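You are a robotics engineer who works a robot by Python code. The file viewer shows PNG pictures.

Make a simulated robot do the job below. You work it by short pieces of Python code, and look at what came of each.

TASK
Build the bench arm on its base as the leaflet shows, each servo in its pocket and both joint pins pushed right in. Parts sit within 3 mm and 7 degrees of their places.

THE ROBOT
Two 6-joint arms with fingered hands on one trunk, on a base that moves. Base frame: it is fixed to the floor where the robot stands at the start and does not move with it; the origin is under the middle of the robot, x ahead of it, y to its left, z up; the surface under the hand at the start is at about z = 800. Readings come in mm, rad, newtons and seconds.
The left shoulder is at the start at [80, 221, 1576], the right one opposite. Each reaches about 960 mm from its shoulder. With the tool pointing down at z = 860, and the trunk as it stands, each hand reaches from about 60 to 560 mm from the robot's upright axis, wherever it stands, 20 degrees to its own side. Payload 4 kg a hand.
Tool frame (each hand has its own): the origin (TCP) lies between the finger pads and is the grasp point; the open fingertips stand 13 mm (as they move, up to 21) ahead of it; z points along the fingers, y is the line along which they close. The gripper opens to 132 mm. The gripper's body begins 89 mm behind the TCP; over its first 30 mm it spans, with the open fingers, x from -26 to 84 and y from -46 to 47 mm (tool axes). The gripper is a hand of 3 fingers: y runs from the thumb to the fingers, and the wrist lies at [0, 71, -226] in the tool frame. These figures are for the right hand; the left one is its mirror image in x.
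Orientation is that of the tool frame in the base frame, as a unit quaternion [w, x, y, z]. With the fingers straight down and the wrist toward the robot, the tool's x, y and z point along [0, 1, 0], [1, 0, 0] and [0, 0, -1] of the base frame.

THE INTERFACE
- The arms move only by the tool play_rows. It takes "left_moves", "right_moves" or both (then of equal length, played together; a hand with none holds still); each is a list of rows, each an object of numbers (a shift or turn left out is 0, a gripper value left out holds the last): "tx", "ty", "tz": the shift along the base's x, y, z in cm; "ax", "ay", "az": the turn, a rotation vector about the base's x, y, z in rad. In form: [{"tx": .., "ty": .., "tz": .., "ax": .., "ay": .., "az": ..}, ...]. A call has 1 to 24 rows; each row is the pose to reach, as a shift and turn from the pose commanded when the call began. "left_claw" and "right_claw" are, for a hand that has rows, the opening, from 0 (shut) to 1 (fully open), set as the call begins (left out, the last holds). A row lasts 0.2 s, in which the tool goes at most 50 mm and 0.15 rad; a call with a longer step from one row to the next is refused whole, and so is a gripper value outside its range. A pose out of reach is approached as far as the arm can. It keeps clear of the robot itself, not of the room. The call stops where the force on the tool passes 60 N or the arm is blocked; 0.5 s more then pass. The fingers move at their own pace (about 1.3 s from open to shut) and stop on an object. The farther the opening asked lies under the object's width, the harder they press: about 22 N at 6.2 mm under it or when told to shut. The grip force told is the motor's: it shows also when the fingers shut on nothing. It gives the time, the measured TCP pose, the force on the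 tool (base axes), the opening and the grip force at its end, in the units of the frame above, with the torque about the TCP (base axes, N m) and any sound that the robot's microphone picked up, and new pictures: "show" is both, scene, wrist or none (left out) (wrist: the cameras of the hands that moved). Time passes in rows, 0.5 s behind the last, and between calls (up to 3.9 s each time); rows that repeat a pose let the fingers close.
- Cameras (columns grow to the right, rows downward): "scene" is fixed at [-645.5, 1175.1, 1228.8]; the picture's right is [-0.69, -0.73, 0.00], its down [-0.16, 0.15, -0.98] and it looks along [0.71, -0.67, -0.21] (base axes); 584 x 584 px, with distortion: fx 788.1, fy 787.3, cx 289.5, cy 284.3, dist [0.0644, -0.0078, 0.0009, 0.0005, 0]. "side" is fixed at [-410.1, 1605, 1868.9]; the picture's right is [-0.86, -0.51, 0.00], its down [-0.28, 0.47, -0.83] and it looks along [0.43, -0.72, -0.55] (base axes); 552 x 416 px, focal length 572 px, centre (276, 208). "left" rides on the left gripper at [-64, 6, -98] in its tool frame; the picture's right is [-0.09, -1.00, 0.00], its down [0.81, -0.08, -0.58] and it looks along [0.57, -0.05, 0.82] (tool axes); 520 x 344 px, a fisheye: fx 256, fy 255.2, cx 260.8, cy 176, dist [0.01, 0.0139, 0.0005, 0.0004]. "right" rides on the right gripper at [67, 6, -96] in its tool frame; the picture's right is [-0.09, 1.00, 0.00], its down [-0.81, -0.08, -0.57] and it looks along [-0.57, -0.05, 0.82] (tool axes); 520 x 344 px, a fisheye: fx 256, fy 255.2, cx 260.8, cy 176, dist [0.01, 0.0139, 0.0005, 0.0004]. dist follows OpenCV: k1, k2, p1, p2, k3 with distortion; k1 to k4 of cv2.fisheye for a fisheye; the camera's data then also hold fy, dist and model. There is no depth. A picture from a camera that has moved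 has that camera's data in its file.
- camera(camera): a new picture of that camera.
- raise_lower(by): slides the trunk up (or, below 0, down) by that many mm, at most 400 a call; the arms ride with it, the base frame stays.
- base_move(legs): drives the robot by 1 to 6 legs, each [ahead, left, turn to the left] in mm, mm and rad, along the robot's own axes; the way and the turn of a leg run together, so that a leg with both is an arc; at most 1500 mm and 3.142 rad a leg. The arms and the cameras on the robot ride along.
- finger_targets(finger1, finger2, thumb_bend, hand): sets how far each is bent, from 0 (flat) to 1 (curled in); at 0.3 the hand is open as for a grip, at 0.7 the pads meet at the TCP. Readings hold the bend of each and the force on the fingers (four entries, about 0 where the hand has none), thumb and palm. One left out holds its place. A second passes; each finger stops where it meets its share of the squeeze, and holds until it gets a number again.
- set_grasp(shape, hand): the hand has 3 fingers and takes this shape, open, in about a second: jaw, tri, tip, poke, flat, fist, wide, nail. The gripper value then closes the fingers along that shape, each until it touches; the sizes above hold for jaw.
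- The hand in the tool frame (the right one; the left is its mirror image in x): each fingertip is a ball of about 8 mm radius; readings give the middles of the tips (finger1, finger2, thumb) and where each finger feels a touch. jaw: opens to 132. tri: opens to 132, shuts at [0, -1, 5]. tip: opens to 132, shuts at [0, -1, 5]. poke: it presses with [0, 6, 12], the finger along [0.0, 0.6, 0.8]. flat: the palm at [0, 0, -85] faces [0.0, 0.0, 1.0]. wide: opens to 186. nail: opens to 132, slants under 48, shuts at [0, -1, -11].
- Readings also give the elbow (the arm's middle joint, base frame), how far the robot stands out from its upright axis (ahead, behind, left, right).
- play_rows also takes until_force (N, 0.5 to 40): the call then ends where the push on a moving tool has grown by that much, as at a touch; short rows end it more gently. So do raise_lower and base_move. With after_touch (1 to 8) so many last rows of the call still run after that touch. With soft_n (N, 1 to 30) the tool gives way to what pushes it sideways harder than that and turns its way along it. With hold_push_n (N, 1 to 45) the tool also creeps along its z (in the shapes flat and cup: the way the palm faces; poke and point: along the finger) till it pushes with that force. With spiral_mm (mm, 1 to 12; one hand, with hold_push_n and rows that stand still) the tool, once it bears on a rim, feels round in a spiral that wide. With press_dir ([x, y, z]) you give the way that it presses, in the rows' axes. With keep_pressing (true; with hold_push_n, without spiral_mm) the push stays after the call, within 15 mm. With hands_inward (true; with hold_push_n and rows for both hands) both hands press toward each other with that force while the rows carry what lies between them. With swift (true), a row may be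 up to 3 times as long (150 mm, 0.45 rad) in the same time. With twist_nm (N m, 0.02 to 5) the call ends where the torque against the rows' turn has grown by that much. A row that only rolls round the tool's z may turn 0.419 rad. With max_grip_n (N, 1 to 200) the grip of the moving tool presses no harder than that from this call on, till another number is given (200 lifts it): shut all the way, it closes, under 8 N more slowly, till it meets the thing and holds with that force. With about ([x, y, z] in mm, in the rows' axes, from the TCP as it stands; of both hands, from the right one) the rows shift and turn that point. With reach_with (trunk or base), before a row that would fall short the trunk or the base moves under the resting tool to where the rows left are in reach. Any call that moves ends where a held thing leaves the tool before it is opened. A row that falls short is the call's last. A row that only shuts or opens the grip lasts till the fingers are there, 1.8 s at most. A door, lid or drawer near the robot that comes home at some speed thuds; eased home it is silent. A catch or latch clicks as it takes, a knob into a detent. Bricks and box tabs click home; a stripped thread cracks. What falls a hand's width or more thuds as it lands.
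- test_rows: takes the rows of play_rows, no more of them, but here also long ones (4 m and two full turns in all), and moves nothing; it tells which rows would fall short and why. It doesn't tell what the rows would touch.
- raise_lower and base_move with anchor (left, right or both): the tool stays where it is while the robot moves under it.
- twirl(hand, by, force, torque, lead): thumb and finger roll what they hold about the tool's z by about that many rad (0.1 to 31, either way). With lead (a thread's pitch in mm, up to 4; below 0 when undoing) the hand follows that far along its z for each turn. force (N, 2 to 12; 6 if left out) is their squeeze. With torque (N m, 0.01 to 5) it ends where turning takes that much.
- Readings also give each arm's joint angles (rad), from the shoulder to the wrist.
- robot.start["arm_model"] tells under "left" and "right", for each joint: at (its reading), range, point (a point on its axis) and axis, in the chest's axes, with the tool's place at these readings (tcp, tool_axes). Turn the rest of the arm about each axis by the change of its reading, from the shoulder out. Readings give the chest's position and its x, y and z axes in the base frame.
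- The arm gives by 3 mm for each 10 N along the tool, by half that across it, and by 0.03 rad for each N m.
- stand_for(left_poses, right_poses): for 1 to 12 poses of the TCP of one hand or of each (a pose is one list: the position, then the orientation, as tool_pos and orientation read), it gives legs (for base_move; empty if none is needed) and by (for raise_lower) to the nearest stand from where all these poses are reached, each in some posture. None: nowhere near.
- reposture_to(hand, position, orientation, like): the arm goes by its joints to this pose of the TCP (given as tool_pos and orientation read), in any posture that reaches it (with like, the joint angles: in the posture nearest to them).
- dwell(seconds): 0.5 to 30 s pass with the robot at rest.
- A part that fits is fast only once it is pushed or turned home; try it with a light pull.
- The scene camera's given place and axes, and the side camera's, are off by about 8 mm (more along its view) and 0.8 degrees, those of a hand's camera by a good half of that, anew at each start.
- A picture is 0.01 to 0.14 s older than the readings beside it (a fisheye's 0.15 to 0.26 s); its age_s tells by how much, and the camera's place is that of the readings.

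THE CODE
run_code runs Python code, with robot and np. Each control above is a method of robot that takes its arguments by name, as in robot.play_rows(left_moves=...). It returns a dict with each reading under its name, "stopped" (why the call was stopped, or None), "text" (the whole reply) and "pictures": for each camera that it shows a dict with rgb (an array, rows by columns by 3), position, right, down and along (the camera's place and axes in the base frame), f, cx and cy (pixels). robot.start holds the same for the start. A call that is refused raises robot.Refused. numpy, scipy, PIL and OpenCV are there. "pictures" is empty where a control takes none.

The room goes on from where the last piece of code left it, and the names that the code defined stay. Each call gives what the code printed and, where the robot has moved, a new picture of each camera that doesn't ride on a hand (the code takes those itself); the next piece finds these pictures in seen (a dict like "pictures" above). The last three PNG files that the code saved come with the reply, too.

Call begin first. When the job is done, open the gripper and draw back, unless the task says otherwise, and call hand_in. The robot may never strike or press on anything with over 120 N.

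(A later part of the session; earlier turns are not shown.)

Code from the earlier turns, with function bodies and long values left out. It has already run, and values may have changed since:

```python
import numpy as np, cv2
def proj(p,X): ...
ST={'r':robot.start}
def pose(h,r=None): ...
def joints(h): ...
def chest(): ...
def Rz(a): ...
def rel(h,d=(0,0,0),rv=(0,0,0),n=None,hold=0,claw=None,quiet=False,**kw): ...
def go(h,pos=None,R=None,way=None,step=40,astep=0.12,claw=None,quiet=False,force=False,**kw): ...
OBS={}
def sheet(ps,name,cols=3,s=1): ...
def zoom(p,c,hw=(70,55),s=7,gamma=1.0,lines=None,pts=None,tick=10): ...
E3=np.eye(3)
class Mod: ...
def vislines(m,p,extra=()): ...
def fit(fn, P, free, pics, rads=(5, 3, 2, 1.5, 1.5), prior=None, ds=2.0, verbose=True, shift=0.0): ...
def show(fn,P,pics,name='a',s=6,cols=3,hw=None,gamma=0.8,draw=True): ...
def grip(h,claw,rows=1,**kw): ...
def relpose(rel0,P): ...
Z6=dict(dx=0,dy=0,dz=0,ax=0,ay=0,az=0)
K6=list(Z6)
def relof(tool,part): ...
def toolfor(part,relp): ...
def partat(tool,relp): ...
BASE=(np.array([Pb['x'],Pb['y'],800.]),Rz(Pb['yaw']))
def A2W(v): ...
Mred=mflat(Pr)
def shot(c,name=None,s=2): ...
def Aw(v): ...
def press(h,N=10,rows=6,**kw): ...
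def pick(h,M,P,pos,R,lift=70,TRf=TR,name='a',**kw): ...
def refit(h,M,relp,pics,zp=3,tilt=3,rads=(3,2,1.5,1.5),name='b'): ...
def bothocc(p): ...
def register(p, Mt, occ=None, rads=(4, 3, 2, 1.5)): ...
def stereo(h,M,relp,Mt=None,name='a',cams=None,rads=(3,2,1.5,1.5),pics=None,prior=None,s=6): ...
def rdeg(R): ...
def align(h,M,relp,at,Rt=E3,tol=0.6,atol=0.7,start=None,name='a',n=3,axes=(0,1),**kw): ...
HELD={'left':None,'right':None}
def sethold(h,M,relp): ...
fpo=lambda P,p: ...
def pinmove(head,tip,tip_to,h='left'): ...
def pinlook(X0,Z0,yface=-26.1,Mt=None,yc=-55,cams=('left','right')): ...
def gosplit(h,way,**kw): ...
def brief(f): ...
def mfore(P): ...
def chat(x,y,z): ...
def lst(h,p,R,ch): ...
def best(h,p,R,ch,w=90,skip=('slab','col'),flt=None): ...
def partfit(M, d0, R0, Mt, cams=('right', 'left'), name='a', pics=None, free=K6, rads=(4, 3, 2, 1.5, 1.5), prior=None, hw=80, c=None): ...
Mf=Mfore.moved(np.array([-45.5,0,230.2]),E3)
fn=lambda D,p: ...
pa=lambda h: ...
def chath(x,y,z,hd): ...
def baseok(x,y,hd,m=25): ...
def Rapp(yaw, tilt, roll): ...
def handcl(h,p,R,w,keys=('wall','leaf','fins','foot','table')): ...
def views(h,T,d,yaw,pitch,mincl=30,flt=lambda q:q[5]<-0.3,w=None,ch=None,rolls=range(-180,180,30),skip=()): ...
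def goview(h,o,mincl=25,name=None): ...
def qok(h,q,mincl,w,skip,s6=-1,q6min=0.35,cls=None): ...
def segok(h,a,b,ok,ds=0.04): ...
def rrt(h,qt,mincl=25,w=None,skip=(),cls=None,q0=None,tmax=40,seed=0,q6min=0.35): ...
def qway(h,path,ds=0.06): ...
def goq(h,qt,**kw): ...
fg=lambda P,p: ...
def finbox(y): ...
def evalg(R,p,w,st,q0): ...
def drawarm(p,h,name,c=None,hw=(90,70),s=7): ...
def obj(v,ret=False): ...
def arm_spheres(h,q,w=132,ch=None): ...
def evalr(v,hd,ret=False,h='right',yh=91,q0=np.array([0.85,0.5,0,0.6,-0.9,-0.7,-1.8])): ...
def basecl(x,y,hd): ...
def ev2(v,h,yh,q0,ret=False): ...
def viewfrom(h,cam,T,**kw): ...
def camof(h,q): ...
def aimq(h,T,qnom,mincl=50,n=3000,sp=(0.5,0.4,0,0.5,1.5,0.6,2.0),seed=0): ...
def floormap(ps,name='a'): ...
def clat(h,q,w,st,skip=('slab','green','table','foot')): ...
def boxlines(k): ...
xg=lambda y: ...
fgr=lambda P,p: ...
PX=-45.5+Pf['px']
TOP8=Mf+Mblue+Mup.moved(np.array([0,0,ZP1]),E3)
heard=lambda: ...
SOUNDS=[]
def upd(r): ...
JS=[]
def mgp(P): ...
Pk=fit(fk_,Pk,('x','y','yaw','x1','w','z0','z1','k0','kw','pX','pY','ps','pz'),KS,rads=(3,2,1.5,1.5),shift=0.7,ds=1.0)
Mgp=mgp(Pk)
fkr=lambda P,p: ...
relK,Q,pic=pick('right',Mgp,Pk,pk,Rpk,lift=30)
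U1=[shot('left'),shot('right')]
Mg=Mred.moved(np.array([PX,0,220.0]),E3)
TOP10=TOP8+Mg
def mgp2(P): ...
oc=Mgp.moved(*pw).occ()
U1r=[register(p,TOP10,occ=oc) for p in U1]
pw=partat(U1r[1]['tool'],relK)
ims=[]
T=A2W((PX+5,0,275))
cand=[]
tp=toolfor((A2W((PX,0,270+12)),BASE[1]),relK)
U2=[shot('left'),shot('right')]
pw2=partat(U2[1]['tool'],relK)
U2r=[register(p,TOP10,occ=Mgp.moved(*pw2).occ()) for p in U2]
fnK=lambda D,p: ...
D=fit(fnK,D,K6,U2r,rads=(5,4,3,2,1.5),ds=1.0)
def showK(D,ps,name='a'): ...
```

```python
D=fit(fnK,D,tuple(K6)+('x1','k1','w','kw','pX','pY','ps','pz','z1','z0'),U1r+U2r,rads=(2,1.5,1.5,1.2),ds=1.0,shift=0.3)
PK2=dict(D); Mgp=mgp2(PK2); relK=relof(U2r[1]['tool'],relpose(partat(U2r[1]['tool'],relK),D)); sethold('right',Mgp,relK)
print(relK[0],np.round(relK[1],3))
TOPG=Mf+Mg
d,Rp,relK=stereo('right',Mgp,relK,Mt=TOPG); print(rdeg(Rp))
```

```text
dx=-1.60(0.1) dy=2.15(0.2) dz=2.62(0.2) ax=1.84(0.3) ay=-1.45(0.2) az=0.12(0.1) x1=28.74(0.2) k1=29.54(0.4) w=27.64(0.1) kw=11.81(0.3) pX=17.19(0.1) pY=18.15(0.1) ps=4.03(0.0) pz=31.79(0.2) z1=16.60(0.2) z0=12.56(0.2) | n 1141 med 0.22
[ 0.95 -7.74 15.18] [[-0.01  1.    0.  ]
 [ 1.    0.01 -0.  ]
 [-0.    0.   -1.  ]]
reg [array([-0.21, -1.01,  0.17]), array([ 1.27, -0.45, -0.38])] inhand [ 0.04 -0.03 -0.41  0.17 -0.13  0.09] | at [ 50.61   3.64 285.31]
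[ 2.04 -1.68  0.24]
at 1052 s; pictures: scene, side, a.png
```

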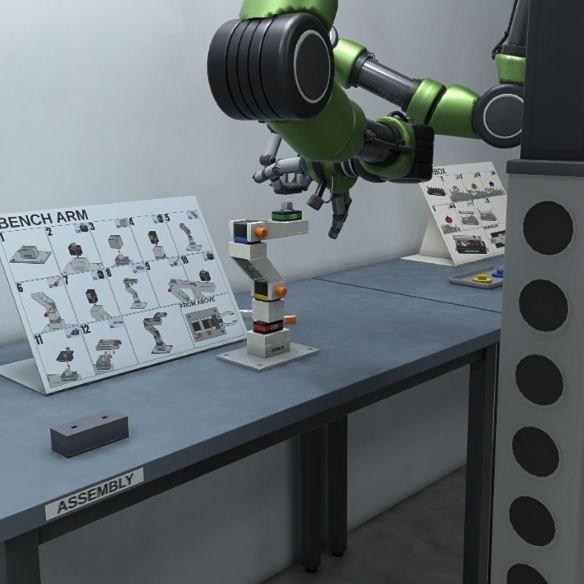

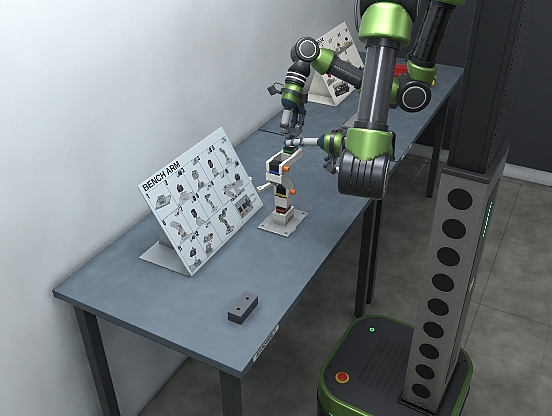

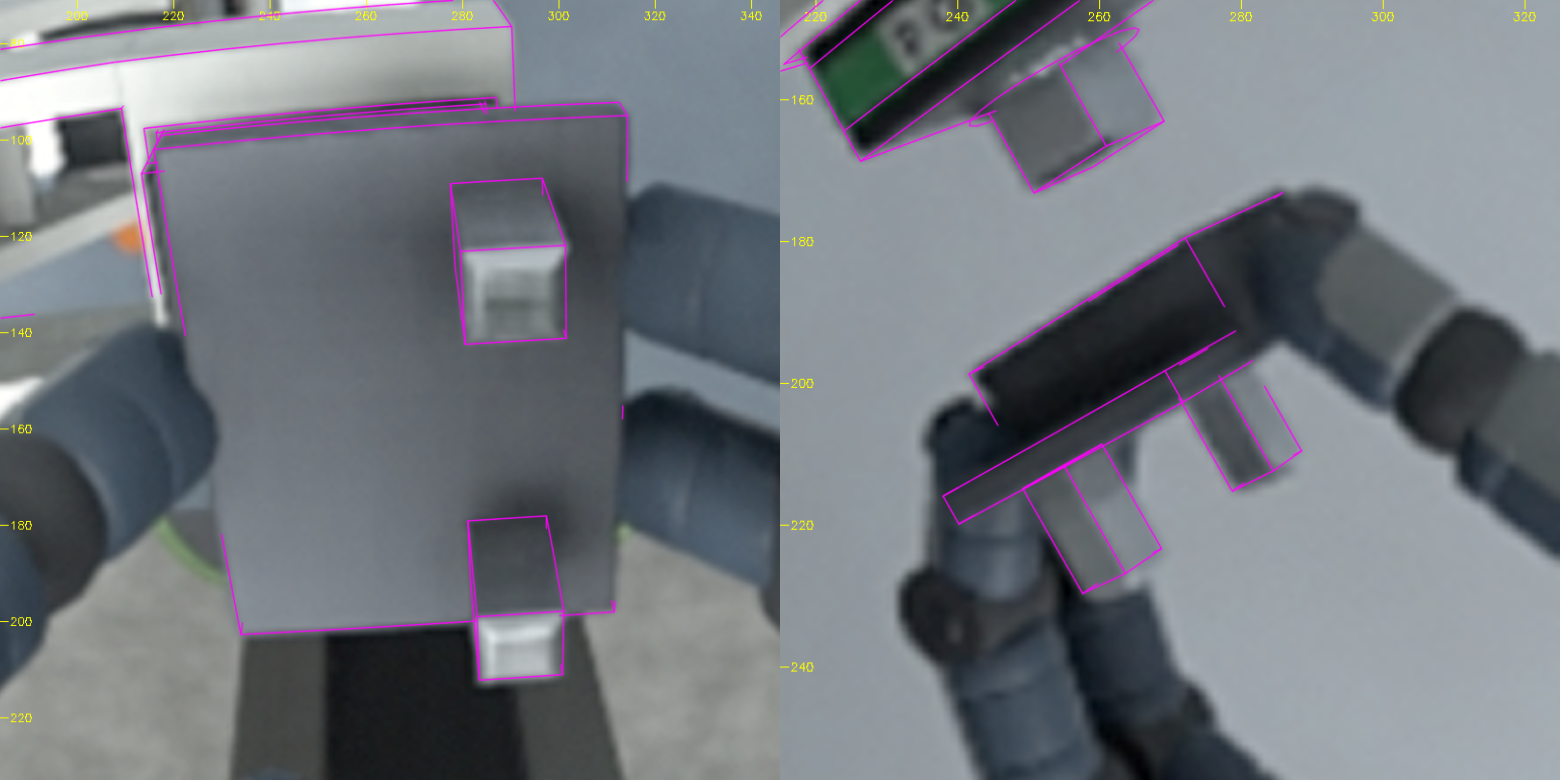

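```python
out=align('right',Mgp,relK,(PX-0.1,-0.2,273.2),start=(d,Rp),tol=0.45,atol=0.7,Mt=TOPG,n=4)
relK=out[1]
```

```text
err [ -1.06  -3.84 -12.11] [-2.04  1.68 -0.24]
reg [array([ 0.9 , -0.55, -0.84]), array([ 1.28, -0.47, -0.29])] inhand [ 0.13 -0.11 -0.09 -0.08 -0.27  0.03] | at [ 48.65  -0.73 273.4 ]
   err [ 0.89  0.53 -0.2 ] [-0.23  0.31  0.28]
reg [array([ 0.2 , -0.77, -0.25]), array([ 1.25, -0.51, -0.35])] inhand [-0.04  0.09 -0.12  0.15  0.02  0.03] | at [ 49.18   0.48 273.99]
   err [ 0.36 -0.68 -0.79] [ 0.05 -0.04 -0.24]
reg [array([ 0.18, -1.35, -0.11]), array([ 1.24, -0.45, -0.34])] inhand [-0.01 -0.32 -0.2  -0.25  0.22 -0.06] | at [ 50.46  -0.68 273.14]
   err [-0.91  0.48  0.06] [ 0.35 -0.25 -0.17]
reg [array([ 0.23, -1.01, -0.84]), array([ 1.32, -0.46, -0.35])] inhand [-0.09  0.1   0.06  0.23  0.23 -0.04] | at [ 49.31  -0.68 272.93]
   err [0.24 0.48 0.27] [-0.15 -0.04  0.38]
at 1057 s; pictures: scene, side, a.png
```

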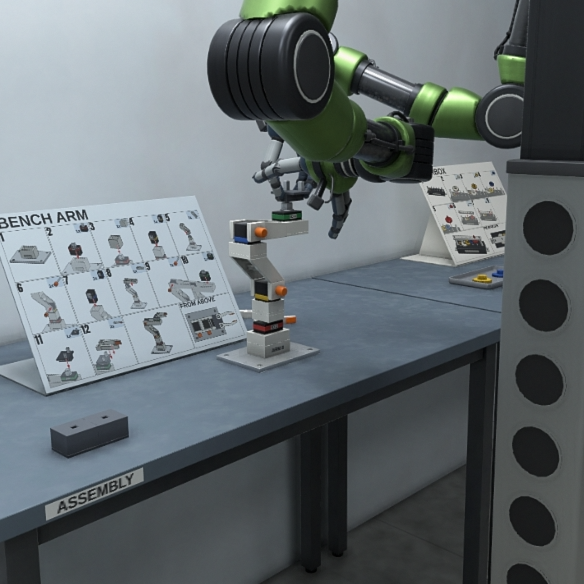

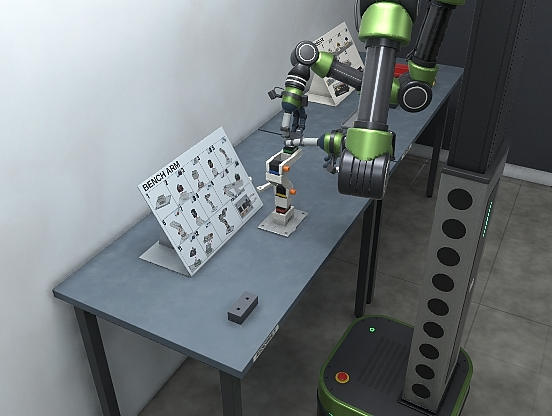

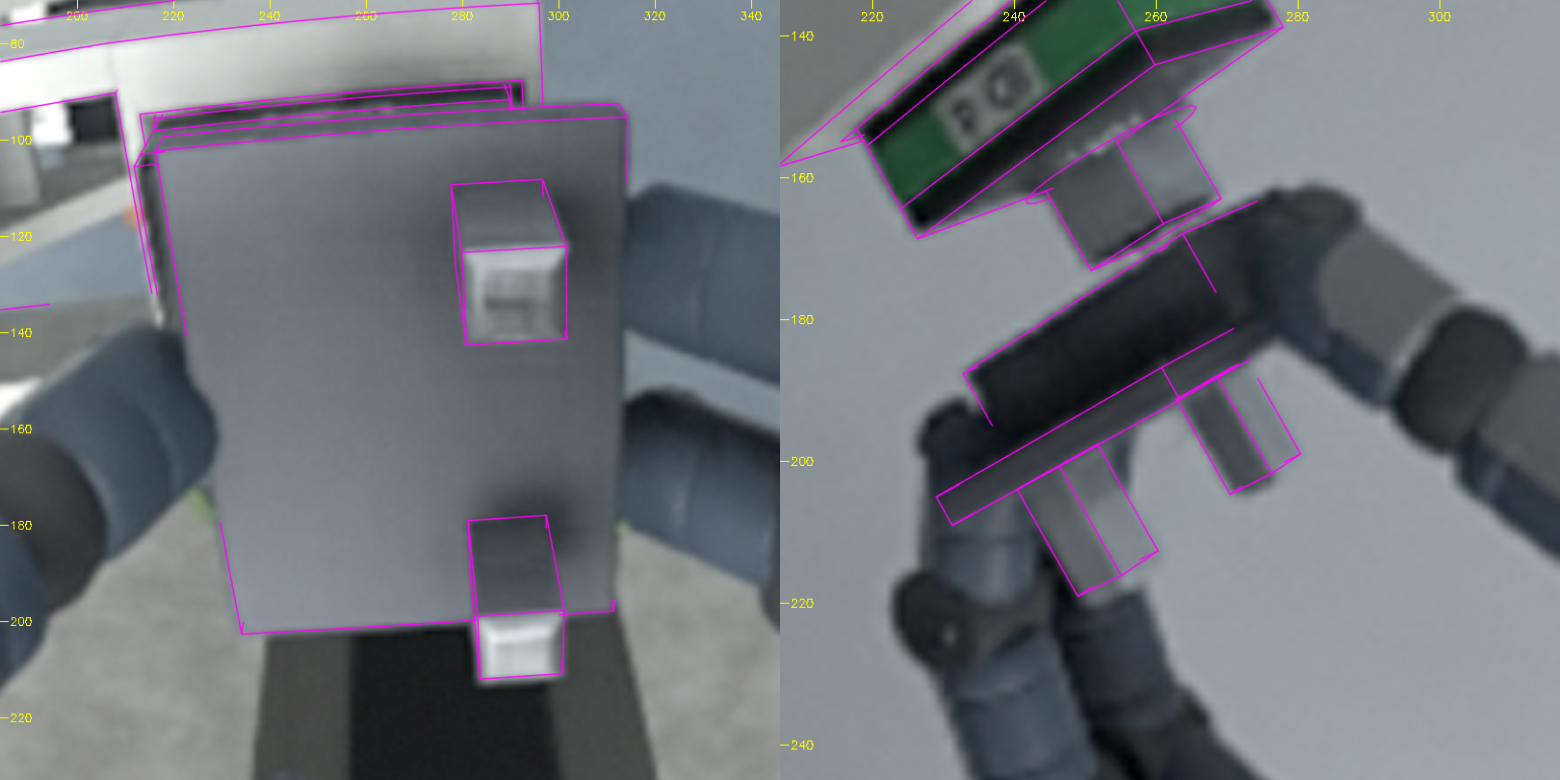

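```python
r=rel('right',Aw((0.1,0.25,-19)),n=20,until_force=4)
d,Rp,relK=stereo('right',Mgp,relK,Mt=TOPG); print(rdeg(Rp),ST['r']['right_mean force'],SOUNDS)
```

```text
right p [ 361.6  228.1 1084.4] z [-0.  0. -1.] y [ 0.05 -1.   -0.  ] F [0.6, -0.9, 1.0] T [-0.01, 0.0, 0.0] w 37.9 gf 21.9 q [-0.461, 0.051, 0.0, 1.92, 0.635, -1.628, 2.133] stop stopped in row 9 (right hand): the force on the tool changed by as much as was asked; the commanded pose now lies on the row's line, as far along as the tool got
  >> right joints allow a turn about the tool's z of: [0.873, -0.524]
  >> stopped in row 9 (right hand): the force on the tool changed by as much as was asked; the commanded pose now lies on the row's line, as far along as the tool got
reg [array([-0.1 ,  0.29, -0.06]), array([ 1.24,  0.34, -0.79])] inhand [ 0.22 -0.17 -0.25  0.18 -0.1   0.06] | at [ 50.37  -0.02 268.08]
[ 0.36  0.03 -0.24] [0.08, -0.68, 0.83] []
at 1060 s; pictures: scene, side, a.png
```

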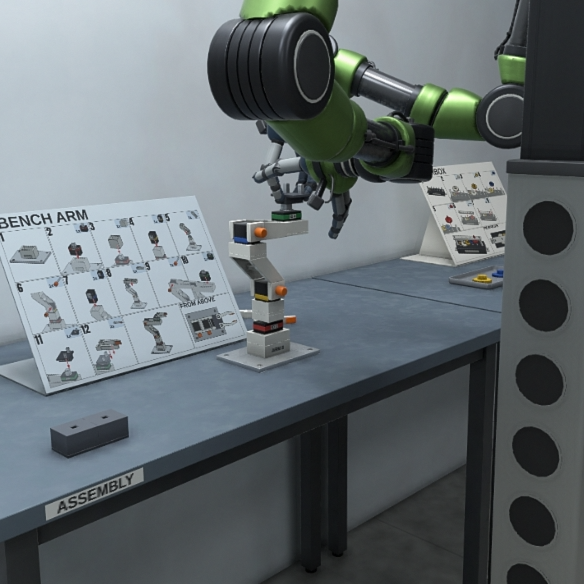

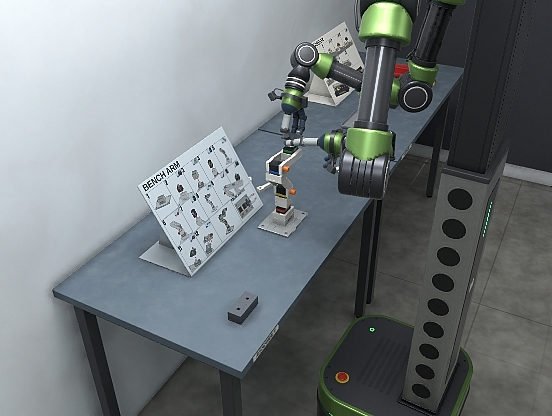

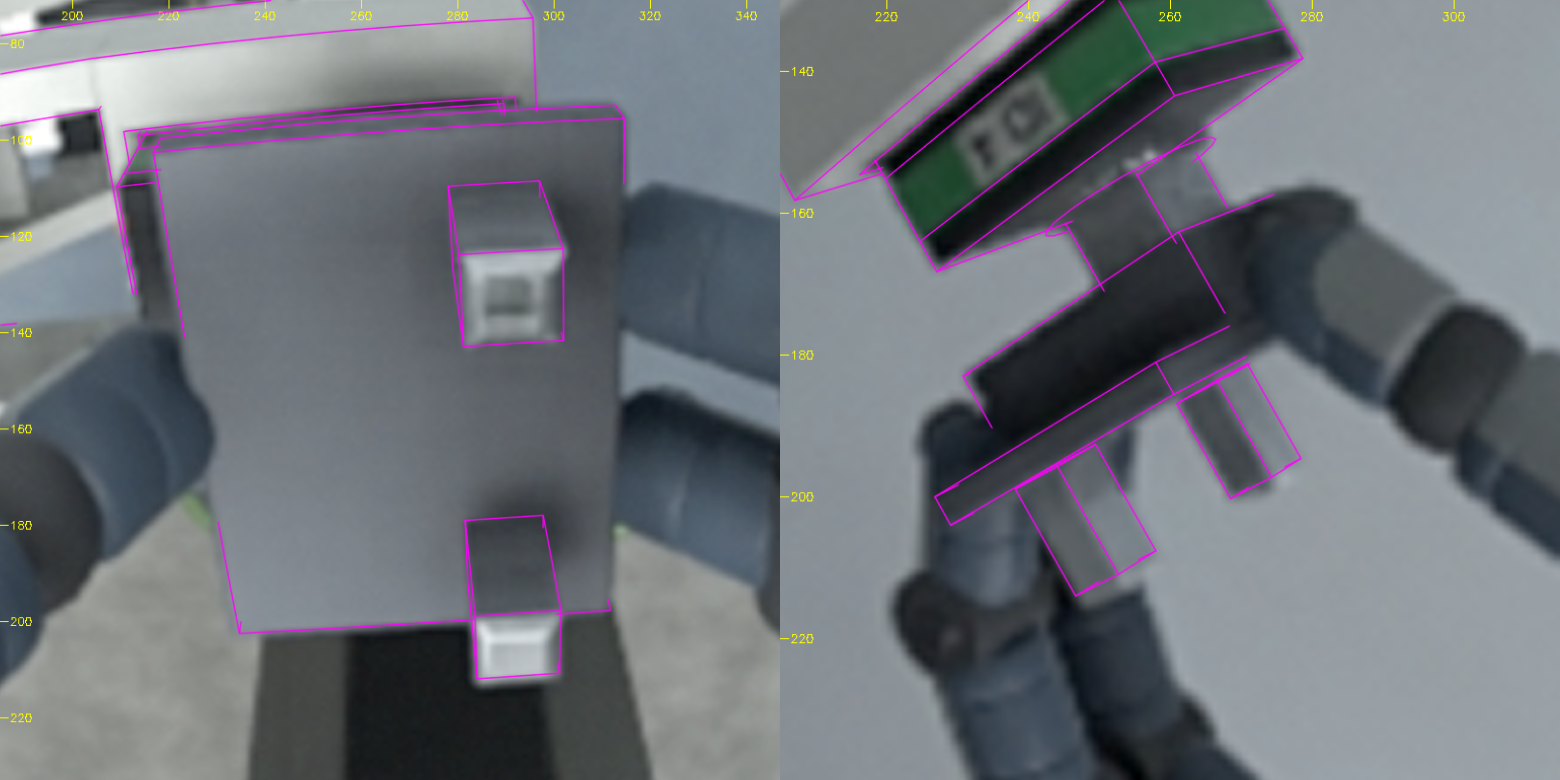

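```python
rel('right',Aw((1.1,0,0.8)),n=2)
r=rel('right',Aw((0,0,-14)),n=16,until_force=4)
d,Rp,relK=stereo('right',Mgp,relK,Mt=TOPG); print(rdeg(Rp),ST['r']['right_mean force'],SOUNDS)
```

```text
right p [ 360.6  227.5 1084.3] z [-0.  0. -1.] y [ 0.05 -1.   -0.  ] F [0.0, -0.5, 0.6] T [-0.02, -0.04, -0.01] w 37.9 gf 21.7 q [-0.459, 0.049, 0.0, 1.922, 0.637, -1.63, 2.131] stop None
  >> right joints allow a turn about the tool's z of: [0.873, -0.524]
right p [ 361.7  226.9 1073.4] z [-0.    0.01 -1.  ] y [ 0.05 -1.   -0.01] F [-0.4, -0.6, 1.7] T [0.02, -0.01, 0.01] w 37.9 gf 21.9 q [-0.457, 0.042, 0.0, 1.899, 0.637, -1.607, 2.112] stop stopped in row 16 (right hand): the force on the tool changed by as much as was asked; the commanded pose now lies on the row's line, as far along as the tool got
  >> right joints allow a turn about the tool's z of: [0.873, -0.698]
  >> stopped in row 16 (right hand): the force on the tool changed by as much as was asked; the commanded pose now lies on the row's line, as far along as the tool got
reg [array([ 0.61, -1.34,  0.13]), array([ 1.49, -0.53, -0.11])] inhand [-0.12  0.47  0.82  0.55  0.23  0.  ] | at [ 50.71   0.37 258.46]
[ 0.96  0.25 -0.2 ] [-0.35, -0.22, 1.26] []
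at 1065 s; pictures: scene, side, a.png
```

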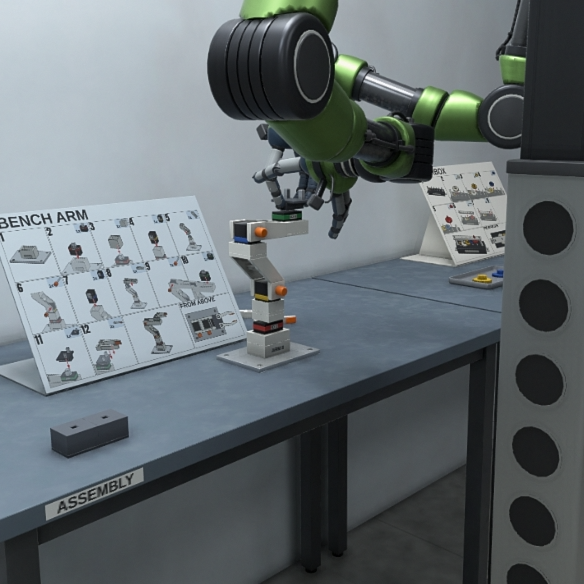

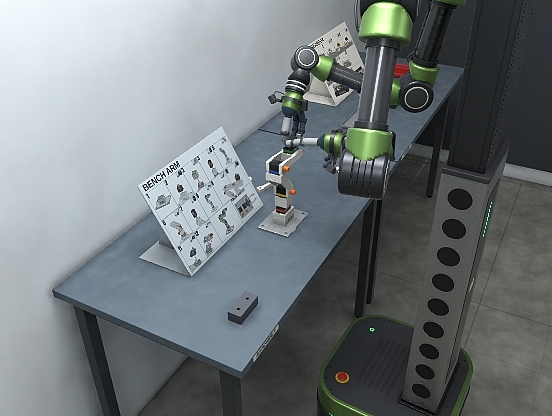

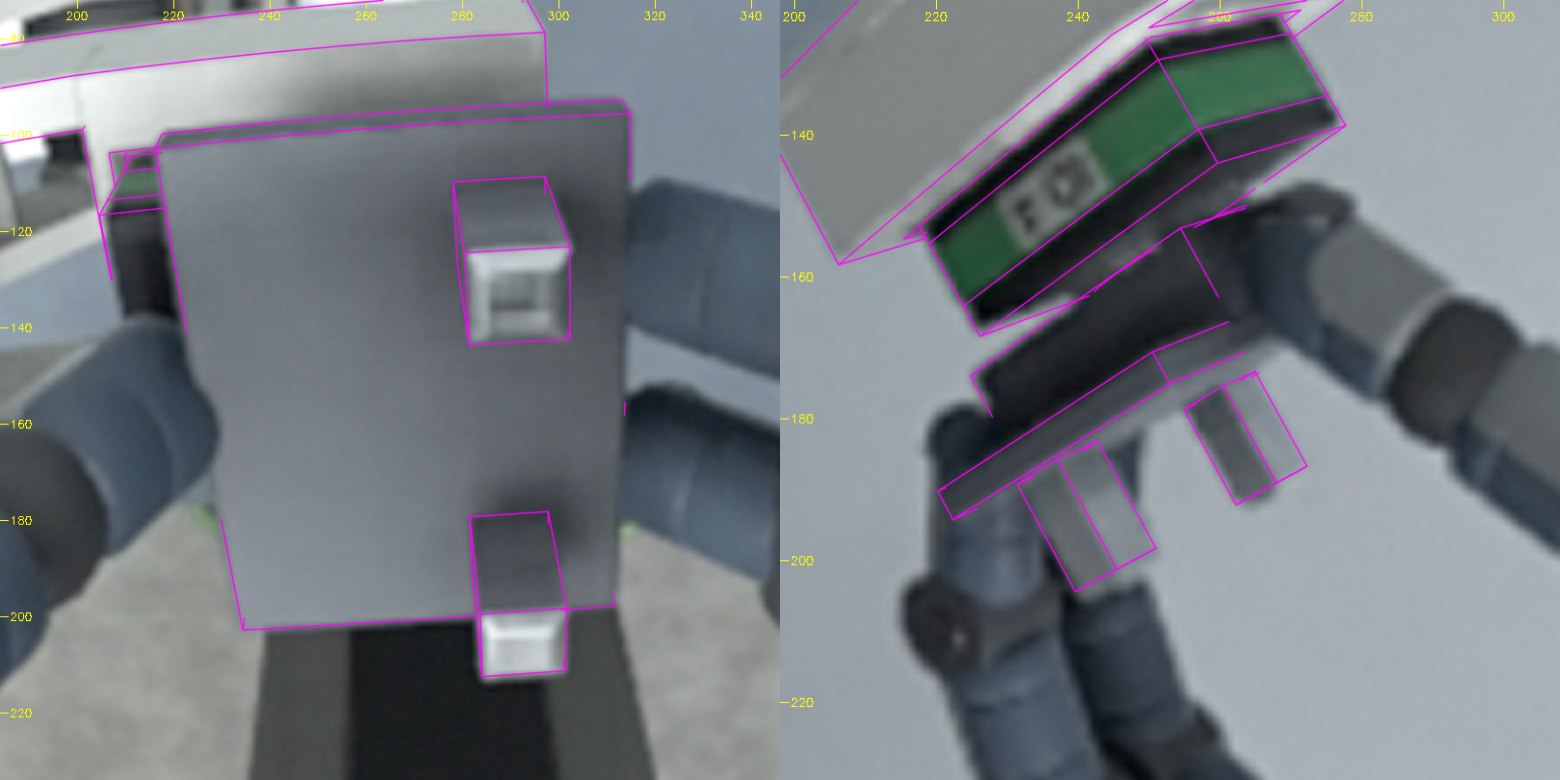

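```python
r=press('right',8,rows=8,press_dir=[0,0,-1]); print(pa('right'))
upd(robot.dwell(seconds=1.0))
rel('right',(0,0,3.0),n=4); print(ST['r']['right_wrist_force'])
grip('right',0.44,rows=3); HELD['right']=None
rel('right',(0,0,40),n=8)
dK,RK=partfit(Mgp,np.array([50.6,0.2,258.4]),E3,TOPG); print(SOUNDS)
```

```text
right p [ 362.2  225.7 1072.7] z [ 0.    0.01 -1.  ] y [ 0.05 -1.   -0.01] F [-0.3, -1.9, 7.5] T [-0.02, -0.01, 0.01] w 38.2 gf 22.2 q [-0.456, 0.04, 0.0, 1.897, 0.637, -1.6, 2.107] stop None
  mean [0.05, -1.77, 5.75]
  >> right joints allow a turn about the tool's z of: [0.873, -0.698]
[ 59.41  -0.83 272.7 ]
right p [ 360.5  226.3 1072.3] z [-0.    0.01 -1.  ] y [ 0.05 -1.   -0.01] F [0.0, -1.0, 4.1] T [0.02, 0.0, 0.02] w 38.0 gf 22.2 q [-0.457, 0.04, 0.0, 1.899, 0.637, -1.604, 2.11] stop None
  >> right joints allow a turn about the tool's z of: [0.873, -0.698]
[0.0, -1.0, 4.1]
right p [ 361.3  225.6 1074.5] z [-0.    0.01 -1.  ] y [ 0.05 -1.   -0.01] F [1.2, 0.0, 0.4] T [-0.01, 0.01, -0.02] w 57.8 gf 0.1 q [-0.456, 0.042, 0.0, 1.899, 0.637, -1.607, 2.112] stop None
  tips [[11.9, 35.7, 4.5], [-12.3, 36.7, 5.6], [-0.2, -37.6, 4.5]] ff [0.0, 0.0, 0.0, 0.0, 0.0, 0.0]
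  >> right joints allow a turn about the tool's z of: [0.873, -0.698]
right p [ 360.9  225.1 1112.8] z [-0.    0.01 -1.  ] y [ 0.05 -1.   -0.01] F [0.2, -0.2, -0.8] T [-0.01, -0.02, -0.02] w 58.0 gf 0.1 q [-0.457, 0.073, 0.0, 1.979, 0.642, -1.695, 2.178] stop None
  >> right joints allow a turn about the tool's z of: [0.873, -0.524]
dx=0.50(0.1) dy=-0.13(0.1) dz=-0.14(0.1) ax=0.46(0.3) ay=-0.27(0.3) az=0.27(0.2) | n 393 med 0.31
part at [ 51.1    0.07 258.26] rot [ 0.46 -0.27  0.27] reg [[-0.44, -1.35, 0.27, 0.16, 0.06, 0.03], [1.31, -0.54, -0.07, 0.43, -0.12, -0.31]]
[]
at 1074 s; pictures: scene, side, a.png
```

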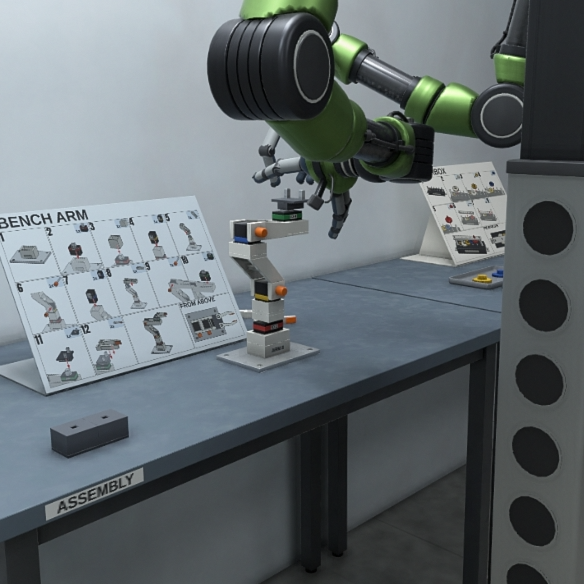

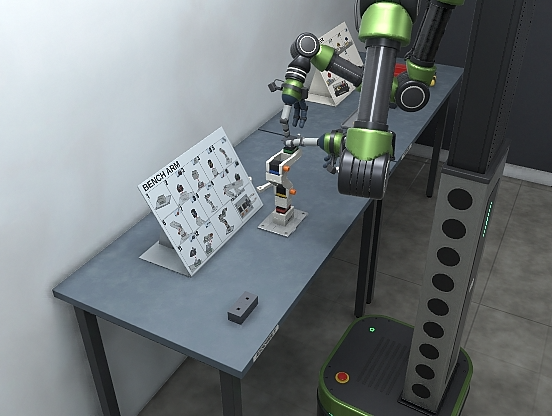

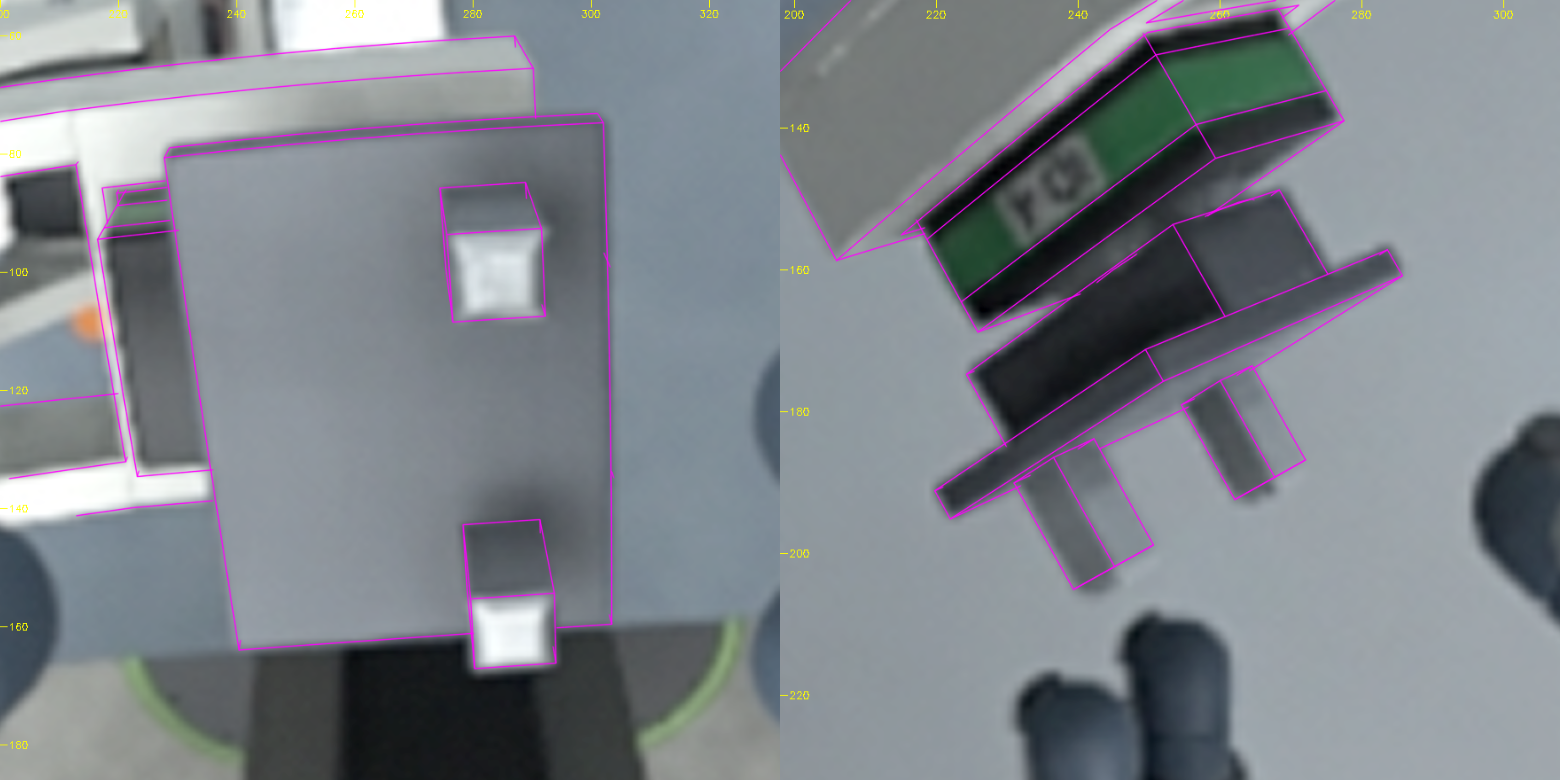

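```python
OBS['gpA']=(A2W((59.3,0,275)),BASE[1],np.array([21,28,17]))
def mjaw(P,g):
    m=Mod(); h=P['hs']; H=P['H']; H2=P['H2']; s=P['ho']; z0=P['zb']
    m.box(-h,h,-h,h,0,H,solid=False); m.rect(-s,s,-s,s,H)
    m.solid(-h,-s,-h,h,0,H); m.solid(s,h,-h,h,0,H); m.solid(-s,s,s,h,0,H); m.solid(-s,s,-h,-s,0,H)
    o=[(h,P['r']),(P['bx'],P['bo']),(P['L'],P['to'])]; i=[(h,-P['r']),(P['bx'],P['bi']),(P['px'],P['pi'])]
    poly=o+[(P['L'],P['py']),(P['px'],P['py'])]+i[::-1]
    for z in (z0,H2):
        for a,b in zip(poly[:-1],poly[1:]): m.edge((a[0],g*a[1],z),(b[0],g*b[1],z))
    for a in (poly[1],poly[2],poly[3],poly[4]): m.edge((a[0],g*a[1],z0),(a[0],g*a[1],H2))
    m.edge((P['px'],g*P['pi'],H2),(P['L'],g*P['pi'],H2))
    xs=np.linspace(h,P['L'],15)
    fo=lambda x: np.interp(x,[a[0] for a in o],[a[1] for a in o]); fi=lambda x: np.interp(x,[a[0] for a in i],[a[1] for a in i]) if x<P['px'] else P['py']
    for a,b in zip(xs[:-1],xs[1:]):
        lo,hi=sorted((g*max(fi(a),fi(b)),g*min(fo(a),fo(b)))); m.solid(a,b,lo,hi,z0,H2)
    return m
J=dict(xa=523.8,ya=162.1,ta=-111.1,xb=596,yb=128,tb=41,hs=9.7,H=13,H2=13,zb=0,ho=4.5,r=6.1,bx=46.6,bo=9.85,bi=0.95,L=78.7,to=1.2,px=56.4,pi=-2.1,py=-5.2)
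fj=lambda P,p: mjaw(P,1).moved(np.array([P['xa'],P['ya'],800]),Rz(P['ta']))+mjaw(P,-1).moved(np.array([P['xb'],P['yb'],800]),Rz(P['tb']))
J=fit(fj,J,('xa','ya','ta','xb','yb','tb'),JS,rads=(4,3,2),shift=1.0,ds=1.5)
J=fit(fj,J,('xa','ya','ta','xb','yb','tb','hs','H','H2','ho','r','bx','bo','bi','L','to','px','pi','py'),JS,rads=(2,1.5,1.5,1.2),shift=1.0,ds=1.5)
show(fj,J,JS,'a',cols=2,gamma=0.9)
```

```text
xa=524.31(0.4) ya=161.90(0.5) ta=-111.13(0.1) xb=595.87(0.5) yb=127.54(0.5) tb=40.05(0.1) | n 1318 med 0.32
xa=524.43(0.5) ya=162.01(0.6) ta=-111.40(0.5) xb=596.24(0.5) yb=128.06(0.6) tb=40.28(0.5) hs=10.17(0.1) H=13.39(0.3) H2=13.76(0.3) ho=4.09(0.2) r=6.27(0.1) bx=45.50(0.5) bo=10.26(0.4) bi=0.66(0.4) L=78.02(0.3) to=2.32(0.6) px=56.06(0.4) pi=-2.19(0.5) py=-5.04(0.5) | n 1232 med 0.14
at 1074 s; pictures: a.png
```

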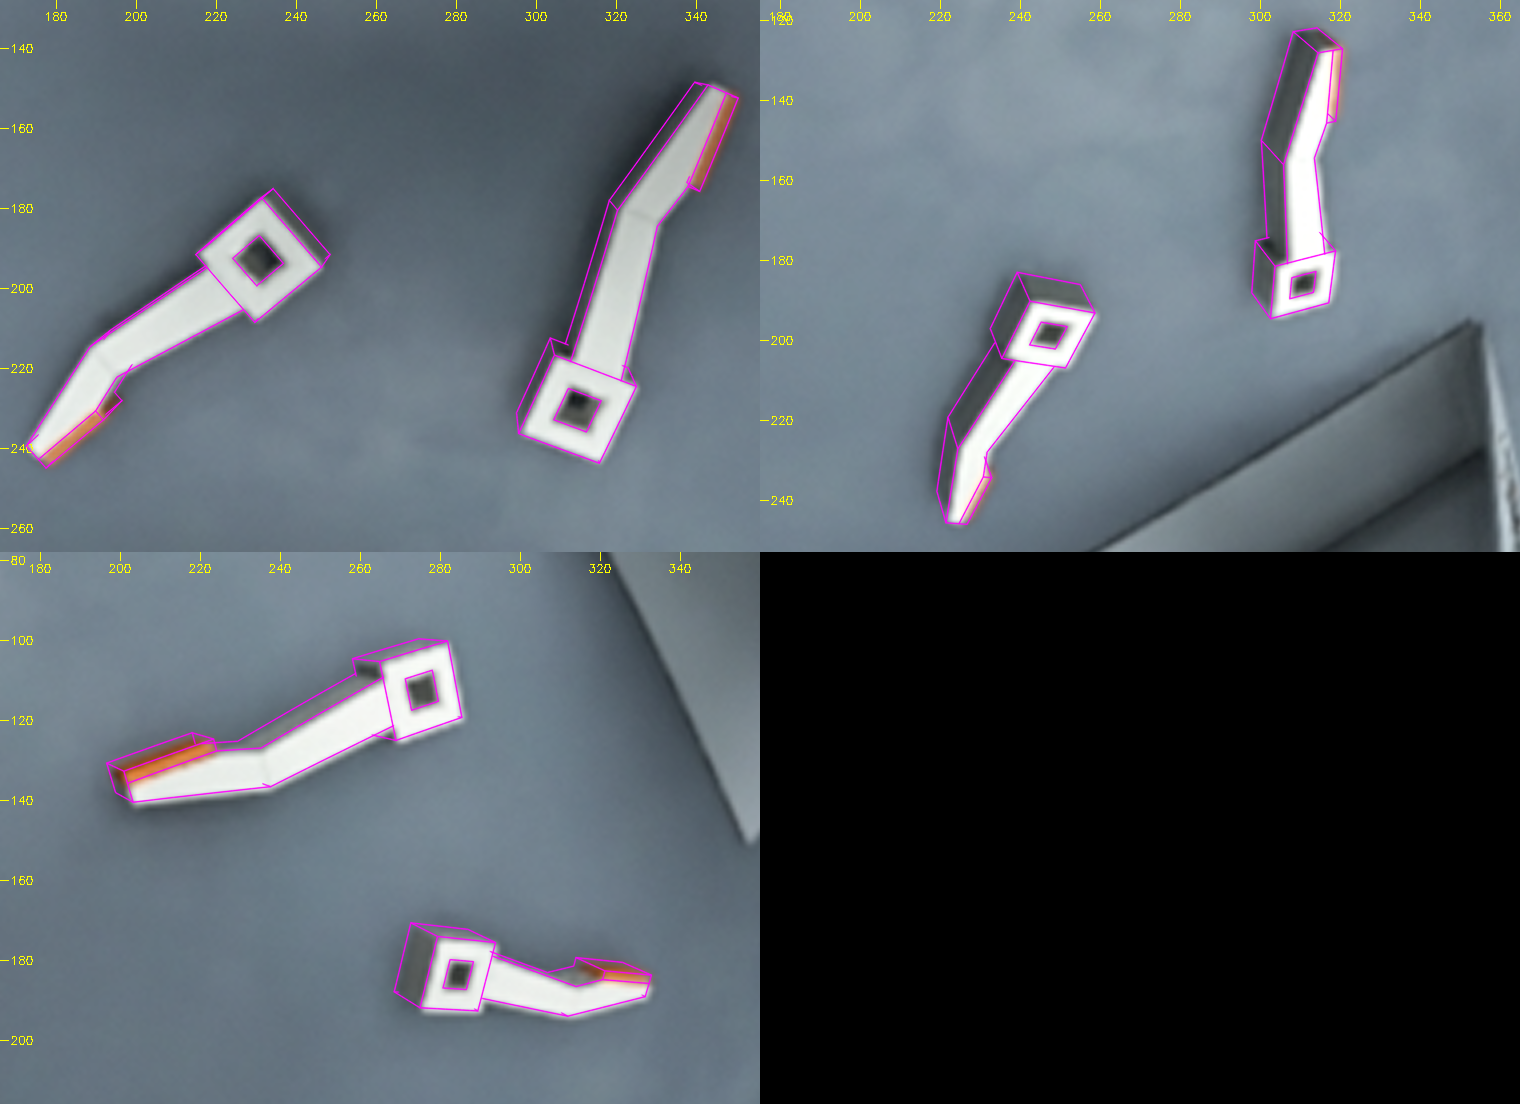

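```python
import inspect
print(pose('right'), joints('right'))
print(pose('left'), joints('left'))
print(chest())
print(J)
print(OBS.keys())
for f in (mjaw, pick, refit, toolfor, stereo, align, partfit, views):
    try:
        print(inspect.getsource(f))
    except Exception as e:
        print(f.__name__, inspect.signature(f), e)
```

```text
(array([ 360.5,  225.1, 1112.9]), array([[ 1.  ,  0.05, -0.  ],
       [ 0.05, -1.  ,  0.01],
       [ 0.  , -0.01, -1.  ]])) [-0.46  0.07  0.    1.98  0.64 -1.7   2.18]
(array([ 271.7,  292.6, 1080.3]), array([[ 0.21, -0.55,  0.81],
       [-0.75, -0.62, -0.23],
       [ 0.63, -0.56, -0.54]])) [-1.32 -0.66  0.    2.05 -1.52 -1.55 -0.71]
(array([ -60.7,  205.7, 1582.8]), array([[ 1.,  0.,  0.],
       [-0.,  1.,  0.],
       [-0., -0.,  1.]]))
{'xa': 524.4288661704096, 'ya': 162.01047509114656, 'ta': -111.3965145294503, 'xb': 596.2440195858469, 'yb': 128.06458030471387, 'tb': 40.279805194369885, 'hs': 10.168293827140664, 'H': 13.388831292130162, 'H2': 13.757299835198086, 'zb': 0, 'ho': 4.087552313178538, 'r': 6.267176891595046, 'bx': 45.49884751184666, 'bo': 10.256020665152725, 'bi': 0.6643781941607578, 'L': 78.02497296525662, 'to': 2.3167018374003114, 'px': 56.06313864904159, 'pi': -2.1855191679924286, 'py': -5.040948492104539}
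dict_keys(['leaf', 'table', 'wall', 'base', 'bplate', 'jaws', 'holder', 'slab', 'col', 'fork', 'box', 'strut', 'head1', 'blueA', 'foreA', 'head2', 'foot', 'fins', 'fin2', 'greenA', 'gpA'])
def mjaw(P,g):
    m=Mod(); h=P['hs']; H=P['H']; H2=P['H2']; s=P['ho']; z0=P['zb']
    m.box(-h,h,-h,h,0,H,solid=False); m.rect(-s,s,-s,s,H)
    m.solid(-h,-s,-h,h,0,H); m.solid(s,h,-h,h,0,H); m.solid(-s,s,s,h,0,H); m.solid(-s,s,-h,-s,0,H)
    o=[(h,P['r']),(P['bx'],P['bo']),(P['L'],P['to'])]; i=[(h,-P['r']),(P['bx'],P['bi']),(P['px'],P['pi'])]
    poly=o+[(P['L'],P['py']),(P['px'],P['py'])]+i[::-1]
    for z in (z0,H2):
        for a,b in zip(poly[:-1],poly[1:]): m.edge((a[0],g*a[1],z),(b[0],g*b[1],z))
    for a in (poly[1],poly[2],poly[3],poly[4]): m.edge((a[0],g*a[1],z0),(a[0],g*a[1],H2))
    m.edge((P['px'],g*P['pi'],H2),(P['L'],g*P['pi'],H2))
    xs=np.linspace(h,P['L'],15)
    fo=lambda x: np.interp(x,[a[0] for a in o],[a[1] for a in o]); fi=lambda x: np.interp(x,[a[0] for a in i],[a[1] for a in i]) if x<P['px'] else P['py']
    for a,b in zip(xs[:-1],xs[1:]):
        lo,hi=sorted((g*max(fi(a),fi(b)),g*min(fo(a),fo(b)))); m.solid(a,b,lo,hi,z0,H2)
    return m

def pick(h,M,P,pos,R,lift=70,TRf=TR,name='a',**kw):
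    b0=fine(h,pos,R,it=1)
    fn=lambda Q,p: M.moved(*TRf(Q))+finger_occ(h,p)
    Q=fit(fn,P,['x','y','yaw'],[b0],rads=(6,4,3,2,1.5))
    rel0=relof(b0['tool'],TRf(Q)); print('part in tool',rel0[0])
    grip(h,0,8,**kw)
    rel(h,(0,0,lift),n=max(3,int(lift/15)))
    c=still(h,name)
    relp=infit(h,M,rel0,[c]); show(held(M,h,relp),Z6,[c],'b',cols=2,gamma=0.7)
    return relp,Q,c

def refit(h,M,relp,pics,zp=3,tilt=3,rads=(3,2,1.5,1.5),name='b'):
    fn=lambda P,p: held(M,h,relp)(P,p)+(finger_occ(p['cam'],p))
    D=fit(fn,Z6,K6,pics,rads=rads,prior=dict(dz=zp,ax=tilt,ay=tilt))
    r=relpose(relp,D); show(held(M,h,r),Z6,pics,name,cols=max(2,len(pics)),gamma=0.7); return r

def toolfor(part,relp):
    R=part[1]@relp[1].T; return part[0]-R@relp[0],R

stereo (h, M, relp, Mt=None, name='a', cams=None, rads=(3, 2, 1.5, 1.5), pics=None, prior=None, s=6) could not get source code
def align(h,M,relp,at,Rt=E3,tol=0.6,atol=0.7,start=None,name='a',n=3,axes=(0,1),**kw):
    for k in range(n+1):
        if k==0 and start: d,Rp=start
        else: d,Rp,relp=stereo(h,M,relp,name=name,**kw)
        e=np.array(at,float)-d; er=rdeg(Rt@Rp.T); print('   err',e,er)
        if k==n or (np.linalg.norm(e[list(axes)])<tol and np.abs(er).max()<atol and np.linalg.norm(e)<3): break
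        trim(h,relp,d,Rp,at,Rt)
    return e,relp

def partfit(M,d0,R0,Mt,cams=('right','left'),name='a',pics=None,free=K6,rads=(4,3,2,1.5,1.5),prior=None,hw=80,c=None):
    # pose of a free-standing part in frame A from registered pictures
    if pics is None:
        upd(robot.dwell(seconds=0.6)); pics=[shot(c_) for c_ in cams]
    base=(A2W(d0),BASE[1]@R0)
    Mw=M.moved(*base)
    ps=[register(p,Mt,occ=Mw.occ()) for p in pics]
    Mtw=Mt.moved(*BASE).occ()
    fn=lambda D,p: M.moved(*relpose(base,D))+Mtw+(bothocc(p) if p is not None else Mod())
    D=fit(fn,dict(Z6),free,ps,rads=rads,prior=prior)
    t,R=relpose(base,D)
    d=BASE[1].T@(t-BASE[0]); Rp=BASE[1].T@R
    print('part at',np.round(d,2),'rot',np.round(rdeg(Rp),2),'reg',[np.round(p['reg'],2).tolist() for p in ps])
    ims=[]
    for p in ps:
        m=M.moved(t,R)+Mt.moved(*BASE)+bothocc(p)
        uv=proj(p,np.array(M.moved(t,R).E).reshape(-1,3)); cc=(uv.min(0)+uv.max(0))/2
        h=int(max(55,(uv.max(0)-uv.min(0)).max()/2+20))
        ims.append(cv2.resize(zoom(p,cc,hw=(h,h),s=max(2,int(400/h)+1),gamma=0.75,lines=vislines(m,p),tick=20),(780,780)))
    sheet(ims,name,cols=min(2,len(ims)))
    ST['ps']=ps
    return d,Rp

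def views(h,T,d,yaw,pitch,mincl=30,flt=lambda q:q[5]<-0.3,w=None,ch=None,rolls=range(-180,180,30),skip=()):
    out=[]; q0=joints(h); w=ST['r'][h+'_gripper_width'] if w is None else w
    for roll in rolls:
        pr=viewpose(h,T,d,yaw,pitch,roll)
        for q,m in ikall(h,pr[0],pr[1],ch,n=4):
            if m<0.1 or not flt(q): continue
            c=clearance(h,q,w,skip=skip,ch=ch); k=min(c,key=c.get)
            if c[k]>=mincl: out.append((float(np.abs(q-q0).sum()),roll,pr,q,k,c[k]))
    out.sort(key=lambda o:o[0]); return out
at 1074 s; pictures: none, as the robot has not moved
```

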